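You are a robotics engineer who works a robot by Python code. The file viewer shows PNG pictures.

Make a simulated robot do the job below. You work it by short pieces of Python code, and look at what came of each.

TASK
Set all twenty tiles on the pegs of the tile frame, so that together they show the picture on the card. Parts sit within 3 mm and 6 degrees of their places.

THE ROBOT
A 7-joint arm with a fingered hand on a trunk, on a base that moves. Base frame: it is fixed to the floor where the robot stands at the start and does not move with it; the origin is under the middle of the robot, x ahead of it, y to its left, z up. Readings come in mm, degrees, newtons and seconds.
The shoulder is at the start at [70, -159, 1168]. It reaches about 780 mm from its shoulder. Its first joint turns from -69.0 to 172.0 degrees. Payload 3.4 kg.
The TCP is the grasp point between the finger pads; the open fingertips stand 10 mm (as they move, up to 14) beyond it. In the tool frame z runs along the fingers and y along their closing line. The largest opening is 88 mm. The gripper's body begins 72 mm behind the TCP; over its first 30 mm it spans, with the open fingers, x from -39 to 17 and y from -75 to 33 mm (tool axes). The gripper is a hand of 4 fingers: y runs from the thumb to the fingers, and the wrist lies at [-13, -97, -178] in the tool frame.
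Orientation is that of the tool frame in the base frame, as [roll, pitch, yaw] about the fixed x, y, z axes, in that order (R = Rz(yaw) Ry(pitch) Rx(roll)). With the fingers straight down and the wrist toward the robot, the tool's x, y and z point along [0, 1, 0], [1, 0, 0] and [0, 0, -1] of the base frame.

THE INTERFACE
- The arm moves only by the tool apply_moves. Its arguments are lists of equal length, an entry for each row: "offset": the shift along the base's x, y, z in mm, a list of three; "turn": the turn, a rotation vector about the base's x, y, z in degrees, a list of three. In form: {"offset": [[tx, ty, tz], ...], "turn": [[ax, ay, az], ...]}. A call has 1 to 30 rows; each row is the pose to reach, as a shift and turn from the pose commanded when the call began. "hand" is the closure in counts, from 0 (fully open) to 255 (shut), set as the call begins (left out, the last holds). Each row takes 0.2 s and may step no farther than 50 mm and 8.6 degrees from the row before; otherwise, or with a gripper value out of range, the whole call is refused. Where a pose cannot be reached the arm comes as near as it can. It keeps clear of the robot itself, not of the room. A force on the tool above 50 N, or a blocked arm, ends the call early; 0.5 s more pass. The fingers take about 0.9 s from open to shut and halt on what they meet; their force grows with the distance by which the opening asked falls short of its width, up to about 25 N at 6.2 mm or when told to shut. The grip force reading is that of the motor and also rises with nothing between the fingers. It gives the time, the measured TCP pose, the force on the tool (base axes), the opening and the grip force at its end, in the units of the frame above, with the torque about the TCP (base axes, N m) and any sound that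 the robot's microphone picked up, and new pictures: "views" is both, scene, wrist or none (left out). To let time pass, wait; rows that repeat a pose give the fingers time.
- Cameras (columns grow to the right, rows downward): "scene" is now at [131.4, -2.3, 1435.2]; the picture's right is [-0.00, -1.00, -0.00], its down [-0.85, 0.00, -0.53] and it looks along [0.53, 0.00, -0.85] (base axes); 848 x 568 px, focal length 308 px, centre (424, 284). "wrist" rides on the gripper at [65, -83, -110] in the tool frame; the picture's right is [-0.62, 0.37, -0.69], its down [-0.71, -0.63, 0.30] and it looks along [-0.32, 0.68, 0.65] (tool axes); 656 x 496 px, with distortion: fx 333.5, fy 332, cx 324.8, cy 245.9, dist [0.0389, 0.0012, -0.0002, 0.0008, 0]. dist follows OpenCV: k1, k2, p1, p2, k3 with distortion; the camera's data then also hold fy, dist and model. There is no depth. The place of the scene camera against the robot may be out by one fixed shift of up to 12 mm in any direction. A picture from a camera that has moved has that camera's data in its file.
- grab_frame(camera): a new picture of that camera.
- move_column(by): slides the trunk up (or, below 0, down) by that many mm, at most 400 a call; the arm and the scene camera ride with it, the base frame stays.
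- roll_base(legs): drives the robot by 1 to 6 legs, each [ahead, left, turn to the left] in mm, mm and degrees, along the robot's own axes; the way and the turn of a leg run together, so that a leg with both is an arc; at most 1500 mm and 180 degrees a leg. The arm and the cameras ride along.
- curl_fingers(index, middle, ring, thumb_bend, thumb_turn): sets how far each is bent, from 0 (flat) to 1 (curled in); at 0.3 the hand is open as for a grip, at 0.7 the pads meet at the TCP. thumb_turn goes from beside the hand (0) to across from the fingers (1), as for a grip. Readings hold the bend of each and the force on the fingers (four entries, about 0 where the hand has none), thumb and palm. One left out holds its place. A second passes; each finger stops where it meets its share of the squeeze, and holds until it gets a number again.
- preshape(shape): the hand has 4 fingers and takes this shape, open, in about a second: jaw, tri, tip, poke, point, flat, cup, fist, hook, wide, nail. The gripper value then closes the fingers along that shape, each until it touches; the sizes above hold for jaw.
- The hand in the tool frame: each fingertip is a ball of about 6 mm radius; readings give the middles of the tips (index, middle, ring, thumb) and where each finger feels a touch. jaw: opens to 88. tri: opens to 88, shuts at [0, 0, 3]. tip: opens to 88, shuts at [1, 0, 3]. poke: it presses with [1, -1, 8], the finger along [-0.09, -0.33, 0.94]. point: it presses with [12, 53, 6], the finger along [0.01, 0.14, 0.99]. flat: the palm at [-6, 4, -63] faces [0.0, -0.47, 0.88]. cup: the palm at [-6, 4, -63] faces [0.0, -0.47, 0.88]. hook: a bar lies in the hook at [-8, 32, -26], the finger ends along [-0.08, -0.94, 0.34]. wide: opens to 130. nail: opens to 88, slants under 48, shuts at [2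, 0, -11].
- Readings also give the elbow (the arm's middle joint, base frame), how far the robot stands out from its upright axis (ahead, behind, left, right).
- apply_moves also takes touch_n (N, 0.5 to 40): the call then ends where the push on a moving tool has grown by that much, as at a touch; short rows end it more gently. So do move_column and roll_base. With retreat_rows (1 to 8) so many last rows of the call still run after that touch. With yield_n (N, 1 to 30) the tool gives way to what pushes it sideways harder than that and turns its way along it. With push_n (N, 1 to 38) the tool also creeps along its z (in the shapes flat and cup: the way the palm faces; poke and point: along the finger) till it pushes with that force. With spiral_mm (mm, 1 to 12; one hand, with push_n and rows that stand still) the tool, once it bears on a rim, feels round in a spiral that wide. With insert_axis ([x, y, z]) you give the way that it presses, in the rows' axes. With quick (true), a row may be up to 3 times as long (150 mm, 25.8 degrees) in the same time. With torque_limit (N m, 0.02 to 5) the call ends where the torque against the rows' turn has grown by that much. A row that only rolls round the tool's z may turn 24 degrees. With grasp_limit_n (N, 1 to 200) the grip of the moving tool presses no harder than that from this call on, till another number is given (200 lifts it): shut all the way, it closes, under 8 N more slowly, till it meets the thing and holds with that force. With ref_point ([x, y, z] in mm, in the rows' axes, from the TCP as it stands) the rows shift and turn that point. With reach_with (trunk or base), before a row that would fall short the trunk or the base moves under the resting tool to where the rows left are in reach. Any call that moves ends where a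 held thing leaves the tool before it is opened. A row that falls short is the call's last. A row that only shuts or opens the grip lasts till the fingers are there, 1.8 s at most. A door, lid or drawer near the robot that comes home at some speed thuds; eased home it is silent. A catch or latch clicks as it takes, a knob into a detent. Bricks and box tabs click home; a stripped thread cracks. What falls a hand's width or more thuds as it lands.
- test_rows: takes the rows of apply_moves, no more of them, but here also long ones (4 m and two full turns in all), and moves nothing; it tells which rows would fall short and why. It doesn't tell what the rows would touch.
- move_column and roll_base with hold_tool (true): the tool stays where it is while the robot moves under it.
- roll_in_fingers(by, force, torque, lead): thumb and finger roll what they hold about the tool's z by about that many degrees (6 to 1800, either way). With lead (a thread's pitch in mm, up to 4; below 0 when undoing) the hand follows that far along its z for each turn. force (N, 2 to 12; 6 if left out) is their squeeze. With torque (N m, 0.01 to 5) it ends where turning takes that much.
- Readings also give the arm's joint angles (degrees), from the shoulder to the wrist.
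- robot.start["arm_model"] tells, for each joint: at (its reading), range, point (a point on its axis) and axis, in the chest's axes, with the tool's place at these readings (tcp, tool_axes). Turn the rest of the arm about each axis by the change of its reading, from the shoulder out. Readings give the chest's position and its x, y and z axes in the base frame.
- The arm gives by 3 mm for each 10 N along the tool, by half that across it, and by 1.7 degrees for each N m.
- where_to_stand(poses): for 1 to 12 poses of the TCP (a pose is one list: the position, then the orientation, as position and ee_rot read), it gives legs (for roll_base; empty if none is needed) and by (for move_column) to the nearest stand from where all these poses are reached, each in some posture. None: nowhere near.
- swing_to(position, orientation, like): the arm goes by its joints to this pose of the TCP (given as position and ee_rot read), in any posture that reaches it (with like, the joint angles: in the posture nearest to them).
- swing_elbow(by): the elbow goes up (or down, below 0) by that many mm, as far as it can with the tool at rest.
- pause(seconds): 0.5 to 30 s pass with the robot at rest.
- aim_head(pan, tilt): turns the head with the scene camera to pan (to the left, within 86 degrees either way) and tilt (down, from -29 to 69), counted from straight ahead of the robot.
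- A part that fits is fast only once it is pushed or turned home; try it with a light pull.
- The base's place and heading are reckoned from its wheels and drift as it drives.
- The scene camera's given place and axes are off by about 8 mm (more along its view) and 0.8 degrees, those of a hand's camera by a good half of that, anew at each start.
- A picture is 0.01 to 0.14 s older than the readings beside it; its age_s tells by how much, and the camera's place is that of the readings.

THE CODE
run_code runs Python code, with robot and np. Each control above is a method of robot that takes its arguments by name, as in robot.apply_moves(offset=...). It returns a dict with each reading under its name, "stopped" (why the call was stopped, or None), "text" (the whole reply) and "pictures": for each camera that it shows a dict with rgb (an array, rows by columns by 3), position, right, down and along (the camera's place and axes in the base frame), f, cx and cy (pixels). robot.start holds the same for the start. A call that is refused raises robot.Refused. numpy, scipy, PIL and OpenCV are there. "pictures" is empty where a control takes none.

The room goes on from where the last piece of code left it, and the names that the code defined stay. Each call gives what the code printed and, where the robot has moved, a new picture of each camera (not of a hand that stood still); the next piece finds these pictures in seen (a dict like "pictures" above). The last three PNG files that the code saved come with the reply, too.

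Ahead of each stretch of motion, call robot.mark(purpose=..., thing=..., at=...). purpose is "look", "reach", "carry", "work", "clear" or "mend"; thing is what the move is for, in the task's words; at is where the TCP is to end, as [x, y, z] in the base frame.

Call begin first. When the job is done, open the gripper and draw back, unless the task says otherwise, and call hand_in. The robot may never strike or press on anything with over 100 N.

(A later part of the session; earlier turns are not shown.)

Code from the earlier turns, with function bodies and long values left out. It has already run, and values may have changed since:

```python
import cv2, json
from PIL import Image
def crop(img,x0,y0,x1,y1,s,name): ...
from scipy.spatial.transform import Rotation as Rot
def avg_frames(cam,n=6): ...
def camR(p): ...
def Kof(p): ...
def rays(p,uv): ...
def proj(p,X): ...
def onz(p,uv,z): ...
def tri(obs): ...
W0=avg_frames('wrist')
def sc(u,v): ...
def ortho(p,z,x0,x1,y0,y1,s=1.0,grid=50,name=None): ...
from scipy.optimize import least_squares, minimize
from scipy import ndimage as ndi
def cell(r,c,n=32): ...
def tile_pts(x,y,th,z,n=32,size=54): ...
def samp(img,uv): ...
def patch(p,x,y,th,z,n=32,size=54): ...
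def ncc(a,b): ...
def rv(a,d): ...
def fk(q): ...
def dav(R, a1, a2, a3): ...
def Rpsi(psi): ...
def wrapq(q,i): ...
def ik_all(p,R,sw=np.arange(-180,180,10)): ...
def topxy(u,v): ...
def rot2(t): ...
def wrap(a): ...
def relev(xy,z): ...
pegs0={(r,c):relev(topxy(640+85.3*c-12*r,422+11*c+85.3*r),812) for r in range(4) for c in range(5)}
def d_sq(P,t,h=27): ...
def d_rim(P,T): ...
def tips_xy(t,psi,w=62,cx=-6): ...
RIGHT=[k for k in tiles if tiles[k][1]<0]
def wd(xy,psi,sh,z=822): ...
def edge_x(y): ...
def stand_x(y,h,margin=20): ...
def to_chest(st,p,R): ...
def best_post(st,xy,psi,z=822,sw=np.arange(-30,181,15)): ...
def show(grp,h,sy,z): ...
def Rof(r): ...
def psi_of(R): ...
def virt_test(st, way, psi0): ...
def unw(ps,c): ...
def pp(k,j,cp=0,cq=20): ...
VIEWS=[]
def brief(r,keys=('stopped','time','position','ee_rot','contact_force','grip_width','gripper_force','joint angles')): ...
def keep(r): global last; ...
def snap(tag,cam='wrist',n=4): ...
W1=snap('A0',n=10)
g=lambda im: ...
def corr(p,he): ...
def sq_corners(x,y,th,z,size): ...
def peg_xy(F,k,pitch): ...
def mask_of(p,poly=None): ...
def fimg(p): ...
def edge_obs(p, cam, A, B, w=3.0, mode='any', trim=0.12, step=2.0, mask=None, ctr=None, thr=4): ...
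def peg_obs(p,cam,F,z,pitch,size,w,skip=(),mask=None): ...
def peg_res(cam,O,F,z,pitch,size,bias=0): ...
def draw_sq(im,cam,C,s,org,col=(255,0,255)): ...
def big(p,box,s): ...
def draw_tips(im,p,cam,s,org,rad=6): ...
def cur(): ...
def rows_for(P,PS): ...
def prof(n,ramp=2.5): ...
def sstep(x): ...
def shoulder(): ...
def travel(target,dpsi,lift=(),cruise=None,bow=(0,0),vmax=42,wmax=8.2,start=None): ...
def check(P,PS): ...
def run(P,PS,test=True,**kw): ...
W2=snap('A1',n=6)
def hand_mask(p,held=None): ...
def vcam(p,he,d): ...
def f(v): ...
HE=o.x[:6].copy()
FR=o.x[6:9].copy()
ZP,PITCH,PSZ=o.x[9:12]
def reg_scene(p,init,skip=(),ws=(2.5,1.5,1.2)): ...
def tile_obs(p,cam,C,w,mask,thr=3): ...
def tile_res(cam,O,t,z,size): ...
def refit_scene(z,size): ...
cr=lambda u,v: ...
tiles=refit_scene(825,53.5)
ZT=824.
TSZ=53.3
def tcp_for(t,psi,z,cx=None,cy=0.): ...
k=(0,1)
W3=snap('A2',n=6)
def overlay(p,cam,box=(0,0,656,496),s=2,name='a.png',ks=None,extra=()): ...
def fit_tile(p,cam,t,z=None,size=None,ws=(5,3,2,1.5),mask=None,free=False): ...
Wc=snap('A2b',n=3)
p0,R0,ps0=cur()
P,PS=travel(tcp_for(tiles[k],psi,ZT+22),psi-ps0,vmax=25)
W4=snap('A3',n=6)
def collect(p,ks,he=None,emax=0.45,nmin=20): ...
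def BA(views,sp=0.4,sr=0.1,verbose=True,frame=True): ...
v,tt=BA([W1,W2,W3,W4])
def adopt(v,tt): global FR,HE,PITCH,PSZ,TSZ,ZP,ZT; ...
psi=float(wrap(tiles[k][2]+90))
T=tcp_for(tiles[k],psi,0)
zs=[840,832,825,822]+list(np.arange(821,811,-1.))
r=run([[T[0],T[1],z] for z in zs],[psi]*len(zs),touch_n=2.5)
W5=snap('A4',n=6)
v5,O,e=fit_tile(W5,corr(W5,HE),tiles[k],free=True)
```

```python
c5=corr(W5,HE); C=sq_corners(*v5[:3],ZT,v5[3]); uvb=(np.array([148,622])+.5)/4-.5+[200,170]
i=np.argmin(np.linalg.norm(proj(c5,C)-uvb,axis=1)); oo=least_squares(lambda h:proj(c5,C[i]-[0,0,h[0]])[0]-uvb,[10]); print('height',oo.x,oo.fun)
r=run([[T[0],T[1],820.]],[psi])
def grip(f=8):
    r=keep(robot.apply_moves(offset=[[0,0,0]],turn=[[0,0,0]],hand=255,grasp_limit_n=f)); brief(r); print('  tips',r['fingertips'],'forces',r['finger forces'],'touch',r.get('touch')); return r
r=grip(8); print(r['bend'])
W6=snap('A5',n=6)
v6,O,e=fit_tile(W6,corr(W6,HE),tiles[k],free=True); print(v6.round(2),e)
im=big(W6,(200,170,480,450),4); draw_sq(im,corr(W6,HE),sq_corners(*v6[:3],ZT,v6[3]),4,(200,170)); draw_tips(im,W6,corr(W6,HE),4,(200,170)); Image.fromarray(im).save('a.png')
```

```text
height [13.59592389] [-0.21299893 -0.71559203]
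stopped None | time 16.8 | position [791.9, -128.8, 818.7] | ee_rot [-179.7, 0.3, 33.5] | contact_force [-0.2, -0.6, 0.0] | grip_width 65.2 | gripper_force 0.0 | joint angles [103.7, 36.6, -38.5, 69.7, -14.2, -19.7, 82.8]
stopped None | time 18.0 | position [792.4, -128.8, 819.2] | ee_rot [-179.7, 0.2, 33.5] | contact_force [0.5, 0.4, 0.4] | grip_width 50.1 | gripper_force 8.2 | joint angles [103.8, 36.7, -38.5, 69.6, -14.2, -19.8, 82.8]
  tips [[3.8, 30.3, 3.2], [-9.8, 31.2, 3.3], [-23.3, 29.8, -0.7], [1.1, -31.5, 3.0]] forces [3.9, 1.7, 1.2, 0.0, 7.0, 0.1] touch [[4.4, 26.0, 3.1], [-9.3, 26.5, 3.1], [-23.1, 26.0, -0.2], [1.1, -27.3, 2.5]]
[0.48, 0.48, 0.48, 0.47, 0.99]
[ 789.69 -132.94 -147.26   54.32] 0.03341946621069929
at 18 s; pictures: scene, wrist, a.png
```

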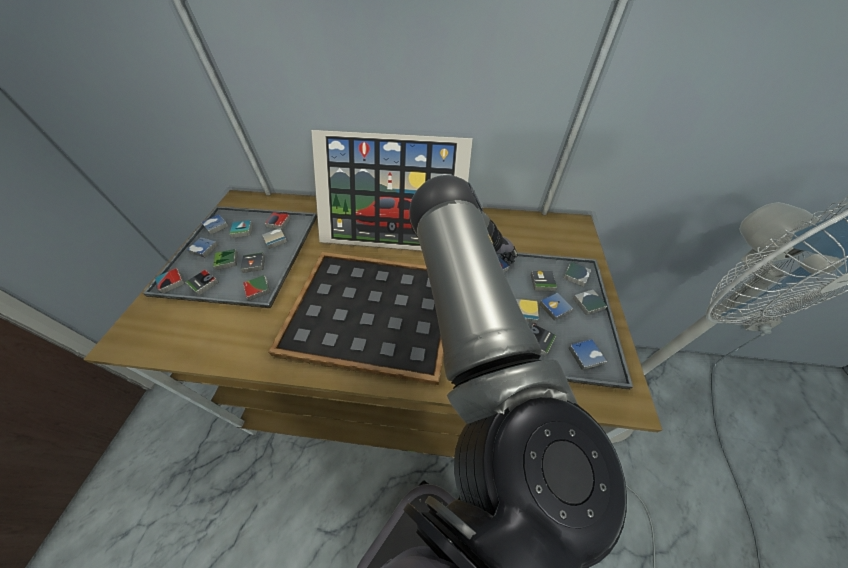

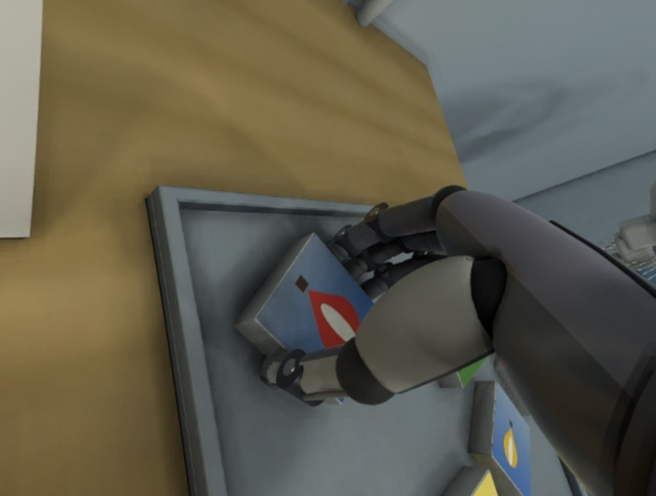

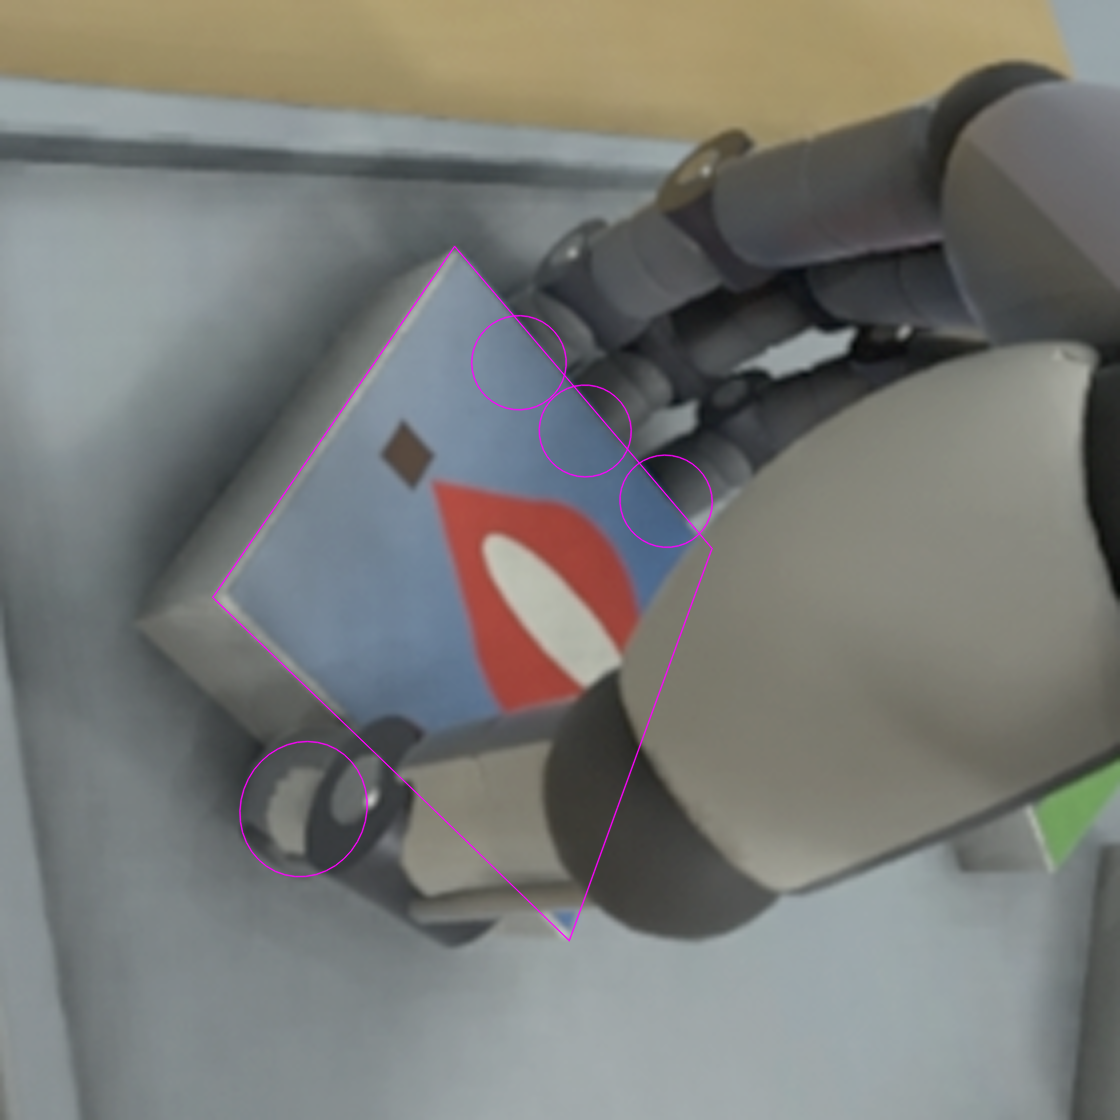

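```python
CAMT=np.array([64.3,-82.5,-109.4])
def in_tool(p,t,z):
    # pose of a tile's top face in the tool frame of view p (tool frame taken from the camera's data)
    Rt,tp=tool_of(p); Rw=rv(np.array([0,0,1.]),t[2]); return Rt.T@(np.r_[t[:2],z]-tp),Rt.T@Rw
RCT=Rot.from_matrix([p['Rt'].T@camR(p) for p in (W0,W1,W2,W3,W4,W5,W6)]).mean().as_matrix()
CAMT=np.mean([p['Rt'].T@(p['position']-p['tcp']) for p in (W0,W1,W2,W3,W4,W5,W6)],0); print(CAMT)
def tool_of(p):
    U,_,Vt=np.linalg.svd(camR(p)); Rt=U@Vt@RCT.T; return Rt,p['position']-Rt@CAMT
for p in (W4,W5,W6): print(tool_of(p)[1].round(2),p['tcp'])
held=in_tool(W6,v6,ZT); print(held[0].round(2))
def place_pose(k,held,zbot,F=None):
    F=FR if F is None else F
    hy=np.degrees(np.arctan2(*(Rpsi(0)@held[1])[1::-1,0]))   # tile's turn when the tool is at psi 0
    psi=float(wrap(F[2]-hy)); R=Rpsi(psi)
    return np.r_[peg_xy(F,k,PITCH),zbot+TH]-R@held[0],psi
TH=14.
T,psi=place_pose(k,held,ZP+18); p0,R0,ps0=cur(); print(T,psi)
robot.mark(purpose='carry',thing='tile with the red balloon',at=(T-[0,0,21]).round().tolist())
P,PS=travel(T,psi-ps0,lift=(6,16,28),cruise=868); print(len(P))
r=run(P,PS); print(r['finger forces'],r.get('touch'))
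W7=snap('A6',n=6)
```

```text
[  64.07187853  -81.94162874 -109.09077929]
[ 791.84 -128.76  844.95] [ 791.8 -128.9  845.7]
[ 792.46 -129.4   816.2 ] [ 792.7 -129.   816.6]
[ 794.01 -130.3   818.57] [ 792.4 -128.8  819.2]
[-5.07 -0.19 -2.91]
[744.28481945 235.80198184 850.85276305] 82.36031664005532
23
stopped None | time 23.2 | position [744.6, 234.9, 851.2] | ee_rot [180.0, -0.3, 172.4] | contact_force [-0.2, 0.4, 0.8] | grip_width 48.6 | gripper_force 8.0 | joint angles [103.6, 28.8, -15.8, 53.5, -117.6, 46.2, 76.8]
[4.3, 2.2, 1.2, 0.1, 7.7, 0.0] [[4.6, 25.5, 2.9], [-8.7, 25.3, 2.7], [-22.7, 26.1, 0.0], [0.0, -27.9, 2.5]]
at 23 s; pictures: scene, wrist
```

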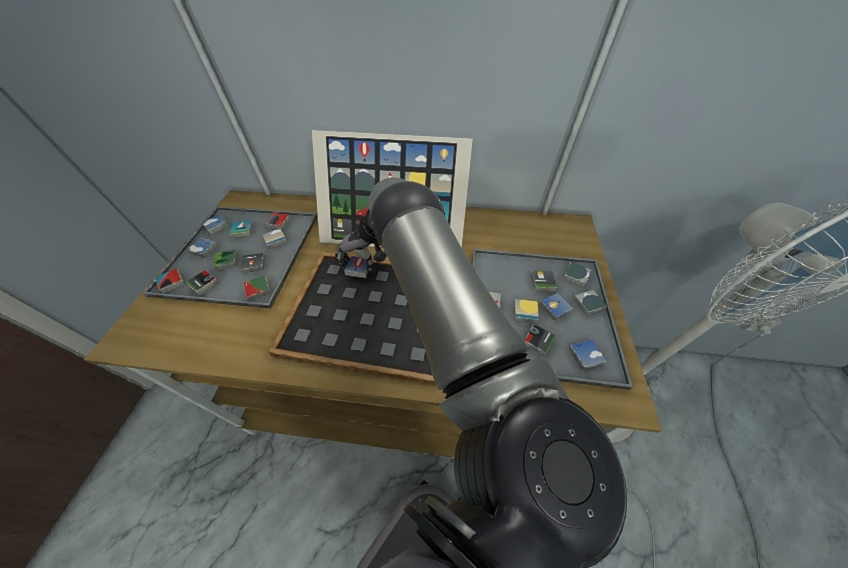

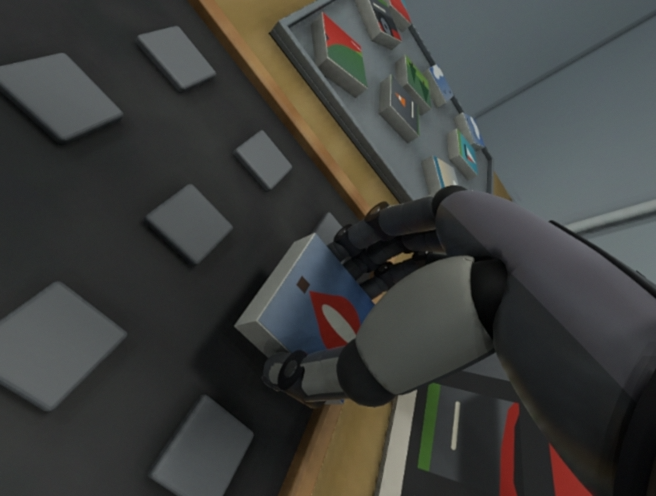

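```python
def fuse(p):
    # the picture's camera pose and the TCP reading carry separate noise: take their mean
    if p.get('fused'): return p
    Rt,tp=tool_of(p); R=Rot.from_matrix([Rt,p['Rt']]).mean().as_matrix(); t=(tp+p['tcp'])/2
    p['raw']=(p['position'].copy(),camR(p),p['tcp'].copy(),p['Rt'].copy())
    p['tcp'],p['Rt']=t,R; p['position']=t+R@CAMT; p['right'],p['down'],p['along']=(R@RCT).T; p['fused']=True; return p
for p in (W1,W2,W3,W4,W5,W6,W7): fuse(p)
def held_corners(p,h,size=None,dz=0):
    size=TSZ if size is None else size
    L=np.array([[1,1,0],[1,-1,0],[-1,-1,0],[-1,1,0]])*size/2-[0,0,dz]
    return p['tcp']+(L@h[1].T+h[0])@p['Rt'].T
def tight_mask(p):
    m=np.zeros(p['rgb'].shape[:2],np.uint8)
    cv2.fillPoly(m,[np.array([(656,255),(500,190),(455,180),(430,190),(420,262),(385,287),(362,310),(351,335),(338,343),(305,352),(298,345),(270,352),(256,375),(300,408),(330,400),(370,410),(400,398),(495,360),(590,496),(656,496)],np.int32)],1)
    return m
def fit_held(p,h0,ws=(4,2.5,1.5),size=None,sig=(3,3,2,3,3,4)):
    size=TSZ if size is None else size; cam=corr(p,HE); m=tight_mask(p); v=np.zeros(6)
    H=lambda v:(h0[0]+v[:3],Rot.from_rotvec(np.radians(v[3:])).as_matrix()@h0[1])
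    for w in ws:
        O=tile_obs(p,cam,held_corners(p,H(v),size),w,m)
        def f(v):
            h=H(v); X=p['tcp']+(np.c_[O[:,2:4]*size,np.zeros(len(O))]@h[1].T+h[0])@p['Rt'].T
            return np.r_[((proj(cam,X)-O[:,4:6])*O[:,6:8]).sum(1),v/np.array(sig)*0.7]
        o=least_squares(f,v,loss='cauchy',f_scale=max(.4,w/4)); v=o.x
    return H(v),v,np.median(np.abs(o.fun[:-6])),[int((O[:,0]==i).sum()) for i in range(4)]
def fit_frame(p,skip=(),mask=None,ws=(5,3,1.5),F0=None):
    cam0=corr(p,HE); v=np.r_[FR if F0 is None else F0,ZP,0,0]; v0=v.copy()
    C=lambda v:vcam(p,HE,np.r_[0,0,0,v[4:6],0])
    for w in ws:
        O=peg_obs(p,C(v),v[:3],v[3],PITCH,PSZ,w,skip=skip,mask=mask)
        o=least_squares(lambda v:np.r_[peg_res(C(v),O,v[:3],v[3],PITCH,PSZ),v[4:]/0.1*0.8,(v[:4]-v0[:4])*0.05],v,loss='cauchy',f_scale=max(.4,w/4)); v=o.x
    p['pegO']=O; return v,np.median(np.abs(o.fun[:-6])),len(O)
h7,dv,e,ne=fit_held(W7,held); print('held',h7[0].round(2),dv.round(2),e,ne)
def box_of(p,h): return np.vstack([held_corners(p,h),held_corners(p,h,dz=TH)])
m7=hand_mask(W7,box_of(W7,h7)); print(fit_frame(W7,mask=m7))
tiles[k]=tt[k].copy()
collect(W5,[(0,1),(0,4)]); W7['tileO']={}
v,tt=BA([W1,W2,W3,W4,W5,W7],sp=0.45,sr=0.1); adopt(v,tt)
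h7,dv,e,ne=fit_held(W7,held); print('held',h7[0].round(2),dv.round(2),e,ne)
F7,e,n=fit_frame(W7,mask=m7); print(F7.round(2),e,n)
cam=corr(W7,HE); im=big(W7,(0,0,480,496),3)
draw_sq(im,cam,held_corners(W7,h7),3,(0,0)); draw_sq(im,cam,held_corners(W7,h7,dz=TH),3,(0,0),(0,255,255))
for kk in pegs0: draw_sq(im,cam,sq_corners(*peg_xy(F7,kk,PITCH),F7[2],F7[3],PSZ),3,(0,0),(255,255,0))
Image.fromarray(im).save('a.png')
```

```text
held [-5.77 -0.07 -3.18] [-0.7   0.12 -0.27  0.57  2.14 -1.81] 0.11060182736311429 [0, 12, 45, 39]
(array([641.99804471, 186.50224083,  -8.36597622, 820.38696572,  -0.01960456,  -0.00084115]), np.float64(0.1581651312212368), 481)
A4 (0, 1) [-0.   0.3  0.2] [np.int64(0), np.int64(14), np.int64(45), np.int64(0)] 0.04 True
A4 (0, 4) [-1.6 -2.7 -0.5] [np.int64(20), np.int64(32), np.int64(21), np.int64(30)] 0.13 True
HE [-1.45  0.03 -1.72 -0.14 -0.21  0.01] [2.09 1.01 1.96 0.11 0.07 0.1 ]
F,ZP,pitch,psz,ZT,TSZ [640.62 186.34  -8.41 817.98  67.84  29.46 820.92  54.54] [0.62 0.47 0.14 3.06 0.22 0.1  3.07 0.25]
A0 [ 0.05  0.61  0.23 -0.04 -0.08  0.1 ]
A1 [ 0.12 -0.39  0.34 -0.12 -0.03 -0.03]
A2 [ 0.03  0.22 -0.06  0.02 -0.08  0.01]
A3 [-0.11  0.05 -0.09  0.06 -0.06 -0.04]
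A4 [ 0.03 -0.08 -0.12  0.05 -0.04 -0.01]
A6 [-0.13 -0.42 -0.3  -0.04 -0.01 -0.03]
held [-5.07 -0.27 -2.95] [-0.   -0.08 -0.04  0.83  2.04 -1.7 ] 0.11046499094265513 [0, 12, 45, 39]
[640.76 186.7   -8.38 818.31  -0.03  -0.  ] 0.15754368196036356 497
at 23 s; pictures: a.png
```

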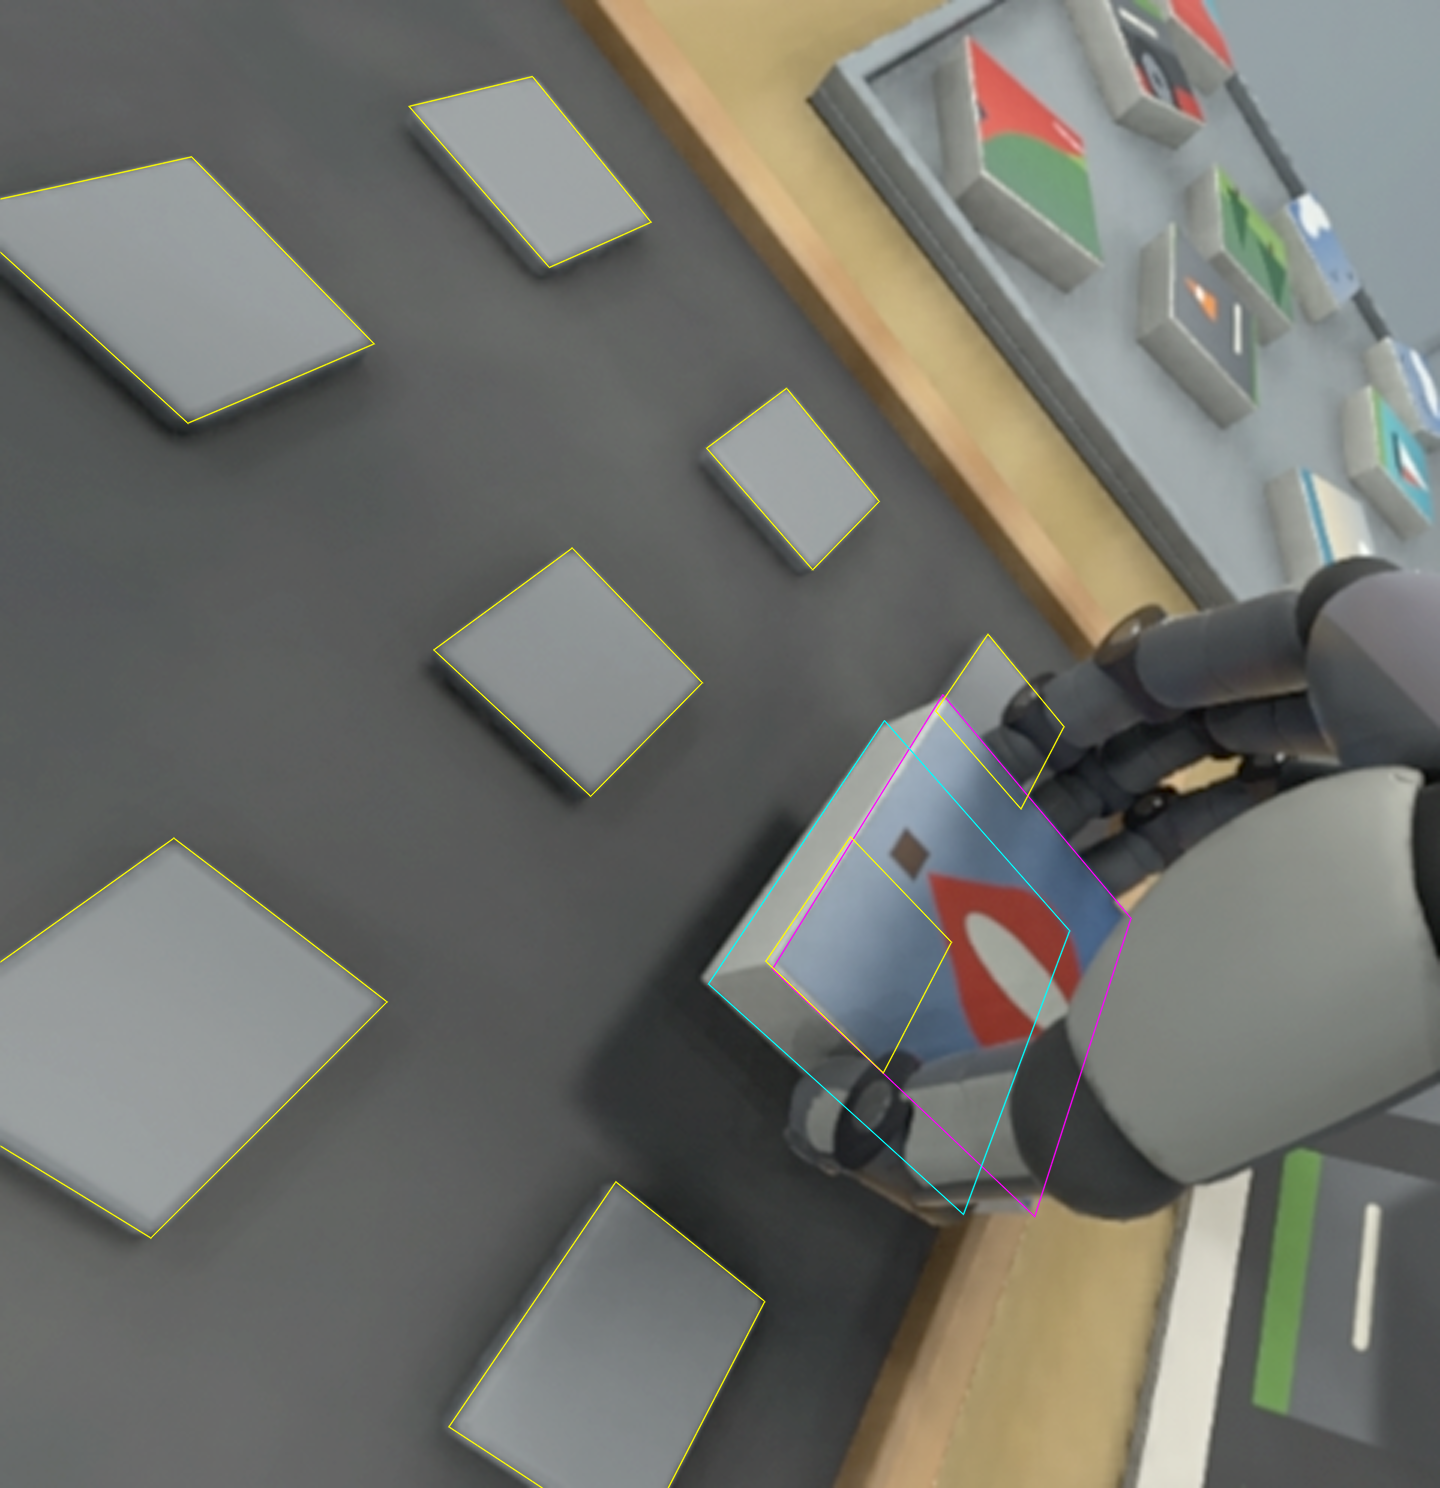

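```python
try:
    import matplotlib; matplotlib.use('Agg'); import matplotlib.pyplot as plt; HAVE=True
except Exception as e: HAVE=False; print(e)
def edge_profile(p,C,i,t0,t1,s):
    cam=corr(p,HE); A,B=C[i],C[(i+1)%4]; n=(A+B)/2-C.mean(0); n/=np.linalg.norm(n)
    P=A+np.outer(np.linspace(t0,t1,25),B-A); G=P[:,None,:]+s[None,:,None]*n
    uv=proj(cam,G.reshape(-1,3)).reshape(25,len(s),2).astype(np.float32)
    return cv2.remap(fimg(p),uv[...,0],uv[...,1],cv2.INTER_CUBIC).mean(0)
s=np.arange(-3,3.01,.25)
for nm,p,C in(('W3',W3,sq_corners(*tt[k],ZT,TSZ)),('W7',W7,held_corners(W7,h7))):
    for i in range(4):
        print(nm,i,edge_profile(p,C,i,.15,.4,s)[:,0].round().astype(int).tolist())
crop(W7['rgb'],225,220,385,410,7,'a.png'); crop(W6['rgb'],225,220,385,410,7,'b.png')
```

```text
No module named 'matplotlib'
W3 0 [63, 63, 62, 62, 62, 62, 61, 62, 65, 72, 84, 94, 94, 87, 78, 73, 73, 74, 74, 75, 75, 75, 75, 76, 76]
W3 1 [73, 73, 73, 73, 73, 73, 74, 82, 104, 132, 141, 124, 103, 93, 92, 91, 90, 87, 85, 82, 80, 78, 75, 73, 69]
W3 2 [115, 115, 115, 116, 116, 116, 117, 117, 118, 127, 128, 101, 64, 50, 53, 57, 61, 64, 67, 69, 71, 72, 73, 74, 75]
W3 3 [102, 102, 102, 102, 102, 102, 102, 102, 103, 104, 103, 99, 93, 88, 84, 84, 85, 86, 87, 88, 89, 90, 90, 90, 90]
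W7 0 [73, 73, 73, 74, 74, 74, 74, 74, 74, 74, 74, 74, 74, 74, 75, 75, 75, 75, 75, 75, 75, 75, 75, 75, 75]
W7 1 [66, 66, 65, 65, 65, 65, 65, 65, 64, 64, 63, 62, 61, 60, 59, 58, 57, 56, 56, 56, 55, 55, 55, 56, 56]
W7 2 [93, 94, 94, 95, 95, 95, 96, 96, 96, 97, 101, 110, 124, 134, 135, 127, 118, 112, 111, 111, 111, 110, 110, 109, 109]
W7 3 [52, 52, 51, 51, 51, 51, 51, 51, 51, 51, 49, 47, 42, 38, 34, 32, 31, 32, 33, 35, 36, 36, 37, 38, 38]
at 23 s; pictures: a.png, b.png
```

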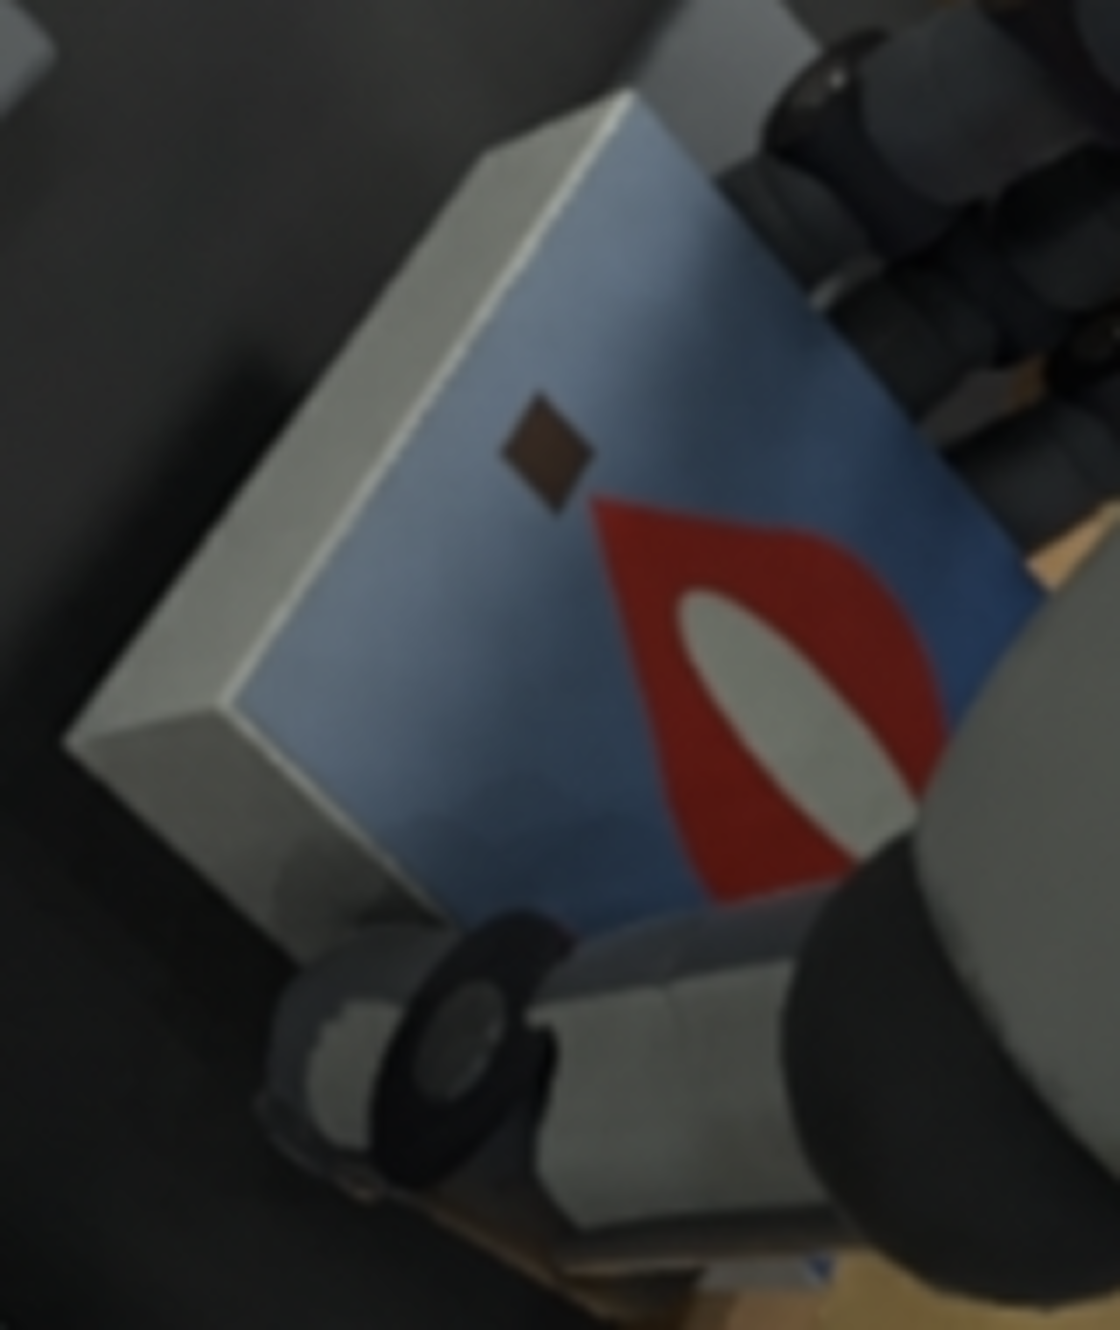

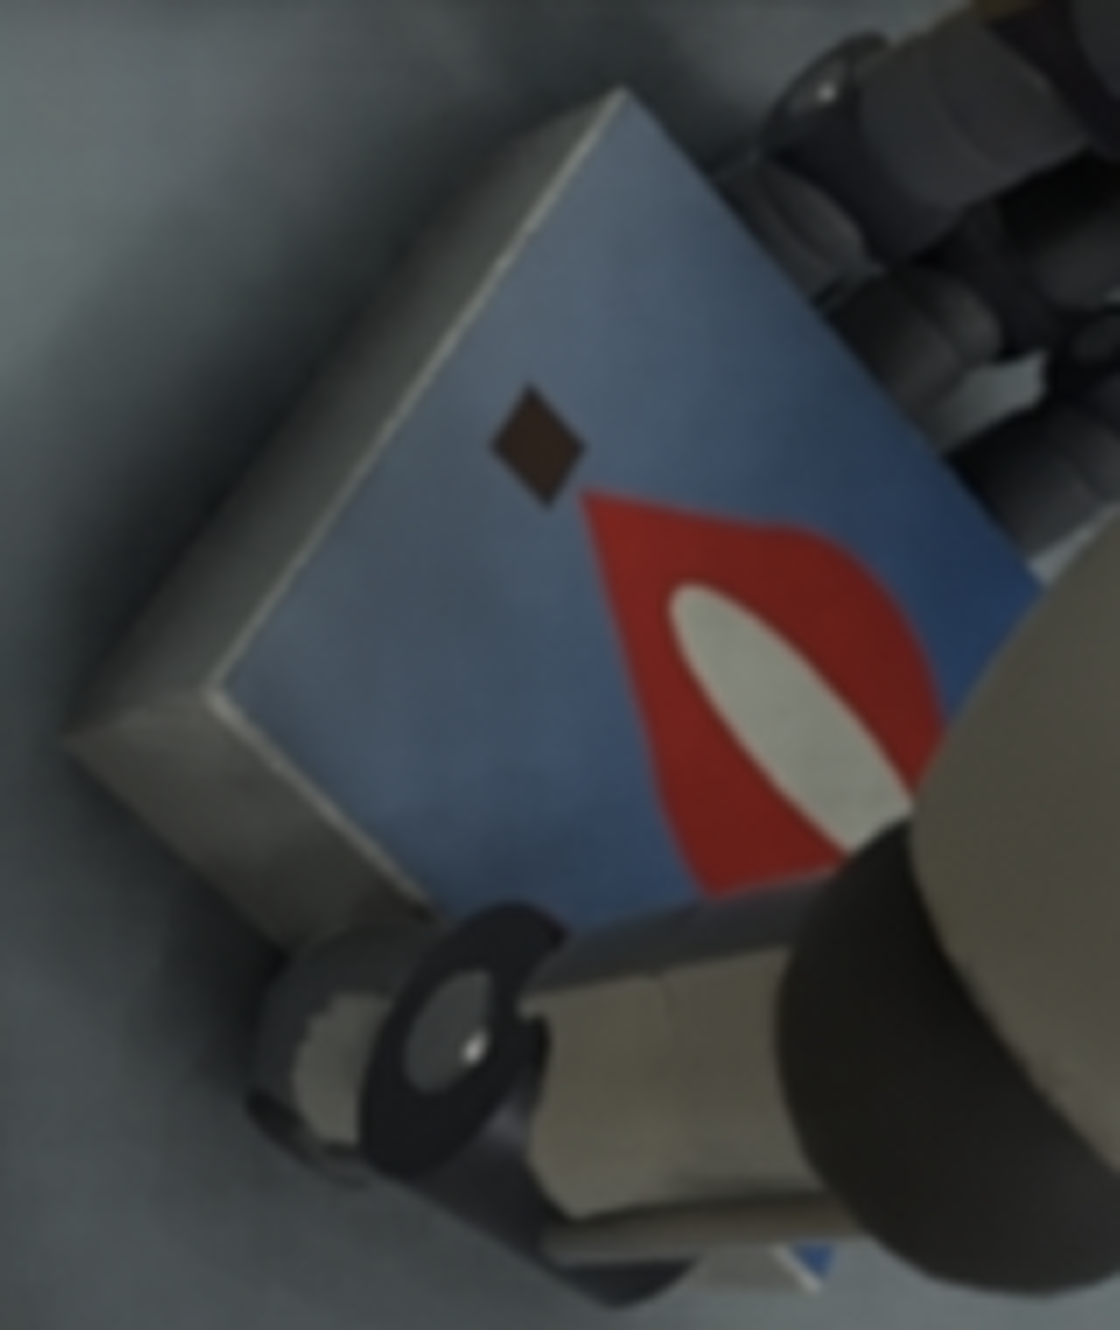

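```python
def ridge_obs(p,cam,A,B,w,mask,trim=.08,step=2.,thr=1.5):
    e=proj(cam,[A,B]); cc=(np.array([A,B])-cam['position'])@camR(cam)
    if cc[:,2].min()<20 or np.abs(cc[:,:2]/cc[:,2:]).max()>2.2: return None
    n=int(np.clip(np.linalg.norm(e[1]-e[0])*(1-2*trim)/step,3,60)); t=np.linspace(trim,1-trim,n)
    P=A+np.outer(t,B-A); uv=proj(cam,P); d=proj(cam,P+(B-A)*0.01)-uv; d/=np.linalg.norm(d,axis=1)[:,None]; nn=np.c_[-d[:,1],d[:,0]]
    H,W=p['rgb'].shape[:2]; ok=(uv[:,0]>4)&(uv[:,0]<W-5)&(uv[:,1]>4)&(uv[:,1]<H-5)
    ok&=mask[np.clip(uv[:,1].round().astype(int),0,H-1),np.clip(uv[:,0].round().astype(int),0,W-1)]==0
    if ok.sum()<3: return None
    t,uv,d,nn=t[ok],uv[ok],d[ok],nn[ok]; s=np.arange(-w-2.5,w+2.51,0.25); pr=0
    for a in(-1.5,-.5,.5,1.5):
        G=uv[:,None,:]+s[None,:,None]*nn[:,None,:]+a*d[:,None,:]
        pr=pr+cv2.remap(fimg(p),G[...,0].astype(np.float32),G[...,1].astype(np.float32),cv2.INTER_CUBIC,borderMode=cv2.BORDER_REPLICATE).mean(2)/4
    pr=ndi.gaussian_filter1d(pr,1.2,axis=1,mode='nearest'); m=7
    c=pr[:,m:-m]; gq=c-(pr[:,:-2*m]+pr[:,2*m:])/2; gmin=np.minimum(c-pr[:,:-2*m],c-pr[:,2*m:]); ss=s[m:-m]
    sc_=np.where(gmin>0,gq,-1); i=sc_[:,2:-2].argmax(1)+2; r=np.arange(len(i)); good=(gmin[r,i]>thr)&(i>2)&(i<len(ss)-3)
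    h=(gq+c)/2; a,b,c_=h[r,i-1],h[r,i],h[r,i+1]; den=np.minimum(a-2*b+c_,-1e-9); off=ss[i]+0.25*np.clip(0.5*(a-c_)/den,-2,2)
    if good.sum()<3: return None
    return t[good],(uv+off[:,None]*nn)[good],nn[good],gq[r,i][good]
UC=np.array([[1,1],[1,-1],[-1,-1],[-1,1]])*.5
def box_obs(p,cam,c,R,w,mask,size,bottom=False):
    # rows: edge id, inset, local x/size, y/size, z, u, v, nx, ny ; c = middle of the top face
    O=[]; cl=R.T@(cam['position']-c)
    X=lambda u,ins,z:c+R@np.r_[np.array(u)*(size-2*ins),z]
    def add(o,i,ua,ub,ins,za,zb):
        if o is None: return
        t,uv,nn,st=o; O.append(np.c_[np.full(len(t),i),np.full(len(t),ins),ua+np.outer(t,ub-ua),za+t*(zb-za),uv,nn])
    for i in range(4):
        ua,ub=UC[i],UC[(i+1)%4]; n=ua+ub; out=(cl[:2]@n-size/2)/cl[2]
        if out>-0.35:
            add(ridge_obs(p,cam,X(ua,.2,-.2),X(ub,.2,-.2),w,mask),i,ua,ub,.2,-.2,-.2)
            if bottom and out>.15: add(edge_obs(p,cam,X(ua,0,-TH),X(ub,0,-TH),w,'dark_out',mask=mask,ctr=c,trim=.06,thr=4),4+i,ua,ub,0,-TH,-TH)
        else: add(edge_obs(p,cam,X(ua,.3,0),X(ub,.3,0),w,'any',mask=mask,ctr=c,trim=.06,thr=3),i,ua,ub,.3,0,0)
        if bottom:
            n2=UC[i-1]+ua; o2=(cl[:2]@n2-size/2)/cl[2]
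            if (out>0)!=(o2>0): add(edge_obs(p,cam,X(ua,0,-.4),X(ua,0,-TH),w,'dark_out',mask=mask,ctr=c-R@[0,0,7],trim=.2,thr=4),8+i,ua,ua,0,-.4,-TH)
    return np.vstack(O) if O else np.zeros((0,9))
def box_res(cam,O,c,R,size,th=None):
    z=O[:,4] if th is None else np.where(O[:,4]<-.5,O[:,4]*th/TH,O[:,4])
    L=np.c_[O[:,2:4]*(size-2*O[:,1:2]),z]
    return ((proj(cam,c+L@R.T)-O[:,5:7])*O[:,7:9]).sum(1)
Rz=lambda t:rv(np.array([0,0,1.]),t)
def tile_res(cam,O,t,z,size): return box_res(cam,O,np.r_[t[:2],z],Rz(t[2]),size)
def fit_tile(p,cam,t,z=None,size=None,ws=(5,3,2,1.5),mask=None,free=False):
    z=ZT if z is None else z; size=TSZ if size is None else size; v=np.r_[t,size]
    mask=hand_mask(p) if mask is None else mask
    for w in ws:
        O=box_obs(p,cam,np.r_[v[:2],z],Rz(v[2]),w,mask,v[3])
        if len(O)<8: return None,O,9
        o=least_squares(lambda u:np.r_[tile_res(cam,O,u[:3],z,u[3]),(u[3]-size)*(0.01 if free else 30),(u[:3]-t)*0.05],v,loss='cauchy',f_scale=max(.4,w/4)); v=o.x
    return v,O,np.median(np.abs(o.fun[:-4]))
def fit_held(p,h0,ws=(5,3,1.5,1.5),sig=(3,3,1.5,3,3,4),freeth=False,bottom=True):
    cam=corr(p,HE); m=tight_mask(p); v=np.zeros(7)
    H=lambda v:(h0[0]+v[:3],Rot.from_rotvec(np.radians(v[3:6])).as_matrix()@h0[1])
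    Wd=lambda h:(p['tcp']+p['Rt']@h[0],p['Rt']@h[1])
    for w in ws:
        O=box_obs(p,cam,*Wd(H(v)),w,m,TSZ,bottom)
        o=least_squares(lambda v:np.r_[box_res(cam,O,*Wd(H(v)),TSZ,TH+v[6]),v[:6]/np.array(sig)*0.7,v[6]*(.3 if freeth else 30)],v,loss='cauchy',f_scale=max(.35,w/4)); v=o.x
    p['heldO']=O; r=o.fun[:-7]
    return H(v),v,np.median(np.abs(r)),{int(i):(int((O[:,0]==i).sum()),round(float(np.median(r[O[:,0]==i])),2)) for i in np.unique(O[:,0])}
tiles.update({kk:tt[kk].copy() for kk in tt if kk not in[(1,0),(1,1)]})
collect(W2,[(1,2),(3,0),(1,3)]); collect(W3,[(0,1),(1,3),(0,3),(0,4),(1,2)]); collect(W4,[(0,1),(0,4),(1,3)]); collect(W5,[(0,1),(0,4)])
v,tt=BA([W1,W2,W3,W4,W5,W7],sp=0.4,sr=0.08); adopt(v,tt)
v6,O,e=fit_tile(W6,corr(W6,HE),tt[k],mask=tight_mask(W6),free=True); print('W6',v6.round(2),e)
held=in_tool(W6,v6,ZT); print(held[0].round(2))
h7,dv,e,ne=fit_held(W7,held,freeth=True); print('held',h7[0].round(2),dv.round(2),e,ne)
```

```text
A1 (1, 2) [-0.1  0.5  0.4] [np.int64(32), np.int64(15), np.int64(32), np.int64(8)] 0.04 True
A1 (3, 0) [ 0.1 -0.   1.4] [np.int64(16), np.int64(19), np.int64(8), np.int64(25)] 0.27 True
A2 (0, 1) [ 0.  -0.4 -0.1] [np.int64(47), np.int64(60), np.int64(54), np.int64(53)] 0.09 True
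A2 (1, 3) [-0.5 -0.8 -0.4] [np.int64(0), np.int64(31), np.int64(9), np.int64(0)] 0.05 True
A2 (0, 3) [-2.1 -1.7  0.2] [np.int64(28), np.int64(19), np.int64(13), np.int64(0)] 0.12 True
A2 (0, 4) [-0.6 -1.7 -0.5] [np.int64(11), np.int64(0), np.int64(0), np.int64(10)] 0.04 True
A2 (1, 2) [-0.1 -0.8  0.3] [np.int64(8), np.int64(0), np.int64(0), np.int64(0)] 0.09 False
A3 (0, 1) [-0.  -0.6 -0. ] [np.int64(11), np.int64(21), np.int64(42), np.int64(39)] 0.07 True
A3 (0, 4) [-0.7 -1.9 -0.2] [np.int64(25), np.int64(7), np.int64(23), np.int64(31)] 0.06 True
A3 (1, 3) [-0.2 -1.5  0.6] [np.int64(0), np.int64(15), np.int64(0), np.int64(0)] 0.05 False
A4 (0, 1) [-0.1 -0.5  0. ] [np.int64(0), np.int64(15), np.int64(44), np.int64(0)] 0.05 True
A4 (0, 4) [-1.1 -2.  -0.4] [np.int64(20), np.int64(10), np.int64(23), np.int64(31)] 0.09 True
HE [-1.43 -0.83 -1.33  0.01 -0.28 -0.21] [2.09 1.08 1.98 0.15 0.08 0.14]
F,ZP,pitch,psz,ZT,TSZ [640.28 187.1   -8.15 818.25  67.76  29.44 821.47  54.11] [0.61 0.62 0.21 3.05 0.21 0.09 3.14 0.34]
A0 [ 0.18  0.41  0.13  0.   -0.06  0.09]
A1 [-0.09 -0.12  0.26 -0.05 -0.01 -0.04]
A2 [ 0.26  0.13  0.04  0.01 -0.01  0.01]
A3 [-0.17  0.03 -0.11  0.02 -0.   -0.02]
A4 [-0.09 -0.16 -0.04  0.03 -0.02  0.  ]
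A6 [-0.09 -0.29 -0.27 -0.01  0.04 -0.03]
W6 [ 790.6  -132.55 -147.2    54.19] 0.05212355385098425
[-3.84  1.05 -2.58]
held [-4.39  1.23 -2.6 ] [-0.55  0.18 -0.03 -0.16  0.83 -0.61  2.01] 0.04316849774894154 {1: (14, 0.01), 2: (44, 0.01), 3: (39, 0.01), 6: (23, -0.01), 11: (6, -0.01)}
at 23 s; pictures: none, as the robot has not moved
```

```python
TH=16.
def BA(views,sp=0.4,sr=0.08,verbose=True,extra=None):
    ks=sorted({k for p in views for k in p.get('tileO',{})}); nv=len(views)
    x0=np.r_[HE,FR,ZP,PITCH,PSZ,ZT,TSZ,np.zeros(6*nv),np.concatenate([tiles[k] for k in ks]) if ks else []]
    def f(v):
        he=v[:6];F=v[6:9];z,pit,sz,zt,ts=v[9:14]; R=[he[:3]/3,he[3:]/0.35,(v[6:14]-x0[6:14])/30,[(zt-822.8)/0.5]]
        if extra: R.append(extra(v))
        for i,p in enumerate(views):
            d=v[14+6*i:20+6*i]; cam=vcam(p,he,d); R+=[d[:3]/sp,d[3:]/sr]
            def rob(r): return np.sign(r)*np.sqrt(np.log1p((r/0.5)**2))*0.5
            if len(p.get('pegO',[])): R.append(rob(peg_res(cam,p['pegO'],F,z,pit,sz))/0.6)
            for k,O in p.get('tileO',{}).items():
                j=14+6*nv+3*ks.index(k); R.append(rob(tile_res(cam,O,v[j:j+3],zt,ts))/0.7)
        return np.concatenate(R)
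    o=least_squares(f,x0,x_scale='jac'); sd=np.sqrt(np.diag(np.linalg.pinv(o.jac.T@o.jac))); v=o.x
    if verbose:
        print('HE',v[:6].round(2),sd[:6].round(2)); print('F,ZP,pitch,psz,ZT,TSZ',v[6:14].round(2),sd[6:14].round(2))
        print('view shifts',np.abs(v[14:14+6*nv].reshape(-1,6)).max(0).round(2))
    return v,{k:v[14+6*nv+3*i:17+6*nv+3*i] for i,k in enumerate(ks)}
v,tt=BA([W1,W2,W3,W4,W5,W7]); adopt(v,tt)
v6,O,e=fit_tile(W6,corr(W6,HE),tt[k],mask=tight_mask(W6),free=True); print('W6',v6.round(2),e)
held=in_tool(W6,v6,ZT); print(held[0].round(2))
h7,dv,e,ne=fit_held(W7,held,freeth=True); print('held',h7[0].round(2),dv.round(2),e,ne)
F7,e,n=fit_frame(W7,mask=m7); print(F7.round(2),e,n)
def misfit(p,h,Fv,k):
    # held tile against its peg, both from the one picture
    Rc=Rot.from_rotvec(np.radians([Fv[4],Fv[5],0])).as_matrix(); R=Rc@p['Rt']@h[1]; top=p['tcp']+Rc@p['Rt']@h[0]; bot=top-R[:,2]*TH
    d=peg_xy(Fv,k,PITCH)-bot[:2]; dth=float(wrap(Fv[2]-np.degrees(np.arctan2(R[1,0],R[0,0]))))
    tilt=np.degrees(np.cross(R[:,2],[0,0,1]))
    return d,dth,bot[2]-Fv[3],tilt,bot
print(misfit(W7,h7,F7,k))
```

```text
HE [-0.81 -1.07 -1.82 -0.01 -0.31 -0.2 ] [0.72 0.65 0.69 0.15 0.08 0.14]
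F,ZP,pitch,psz,ZT,TSZ [640.28 187.08  -8.16 819.    67.76  29.44 822.78  53.88] [0.61 0.61 0.21 1.15 0.21 0.09 0.49 0.26]
view shifts [0.33 0.43 0.3  0.06 0.09 0.09]
W6 [ 790.64 -131.99 -147.2    53.88] 0.05031796752899753
[-3.5   0.6  -3.88]
held [-4.11  0.83 -3.83] [-0.61  0.24  0.05 -0.12  0.86 -0.59 -0.02] 0.036297934839235 {1: (14, 0.01), 2: (44, 0.01), 3: (39, 0.0), 5: (18, -0.01), 6: (45, -0.0), 11: (6, -0.0)}
[640.41 187.32  -8.12 819.26   0.01   0.02] 0.1585552669087823 498
(array([2.92443488, 6.05327979]), -0.42427622521563535, np.float64(19.45724073752001), array([-0.58579895, -1.3102113 ,  0.        ]), array([747.6880681 , 233.99584511, 838.71434266]))
at 23 s; pictures: none, as the robot has not moved
```

```python
def rel_rows(p,mf,heights,fr):
    d,dth,hgt,tilt,bot=mf; rb=bot-p['tcp']; O=[];T=[]
    for hz,a in zip(heights,fr):
        dR=Rot.from_rotvec(np.radians(np.r_[tilt[:2],dth])*a)
        O.append((np.r_[d*a,hz-hgt]-(dR.apply(rb)-rb)).round(2).tolist()); T.append(np.degrees(dR.as_rotvec()).round(3).tolist())
    return dict(offset=O,turn=T)
placed={}
def measure(tag,k,h0,show=True,n=5):
    p=fuse(snap(tag,n=n)); h,dv,e,ne=fit_held(p,h0)
    m=hand_mask(p,box_of(p,h)); cam=corr(p,HE)
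    for kk in placed:
        C=np.vstack([sq_corners(*peg_xy(FR,kk,PITCH),FR[2],z,TSZ+4) for z in(ZP-4,ZP+13)]); cc=(C-cam['position'])@camR(cam)
        if cc[:,2].min()>15 and np.abs(cc[:,:2]/cc[:,2:]).max()<3: cv2.fillConvexPoly(m,cv2.convexHull(proj(cam,C).round().astype(np.int32)),1)
    Fv,e2,n2=fit_frame(p,skip=placed,mask=m); mf=misfit(p,h,Fv,k)
    print('held',h[0].round(2),'moved',dv[:6].round(1),'e %.2f'%e,{a:b[0] for a,b in ne.items()}); print('frame',Fv.round(2),'e %.2f'%e2,n2)
    print('off',mf[0].round(2),'turn %.2f over peg %.2f tilt'%mf[1:3],mf[3].round(1)[:2])
    if show:
        im=big(p,(0,0,656,496),2); draw_sq(im,cam,held_corners(p,h),2,(0,0)); draw_sq(im,cam,held_corners(p,h,dz=TH),2,(0,0),(0,255,255))
        c2=vcam(p,HE,np.r_[0,0,0,Fv[4:6],0])
        for kk in pegs0:
            if kk not in placed and kk!=k: draw_sq(im,c2,sq_corners(*peg_xy(Fv,kk,PITCH),Fv[2],Fv[3],PSZ),2,(0,0),(255,255,0))
        Image.fromarray(im).save('a.png')
    return p,h,Fv,mf
mf=misfit(W7,h7,F7,k)
r=keep(robot.apply_moves(**rel_rows(W7,mf,[15,9,4,2.5],[.5,.9,1,1]))); brief(r)
W8,h8,F8,mf=measure('A7',k,h7)
```

```text
stopped None | time 24.7 | position [745.5, 241.8, 833.0] | ee_rot [-179.6, 1.0, 171.9] | contact_force [0.2, 0.3, -1.2] | grip_width 48.7 | gripper_force 7.6 | joint angles [99.9, 27.9, -14.5, 50.6, -116.1, 44.4, 76.7]
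held [-3.85  0.73 -3.99] moved [ 0.3 -0.1 -0.2  0.4 -0.7  0.9] e 0.04 {1: 14, 2: 43, 3: 39, 5: 18, 6: 45, 9: 7, 11: 6}
frame [639.39 187.13  -8.12 817.96   0.    -0.1 ] e 0.14 464
off [ 1.08 -1.35] turn 0.98 over peg 3.46 tilt [0.4 0.7]
at 25 s; pictures: scene, wrist, a.png
```

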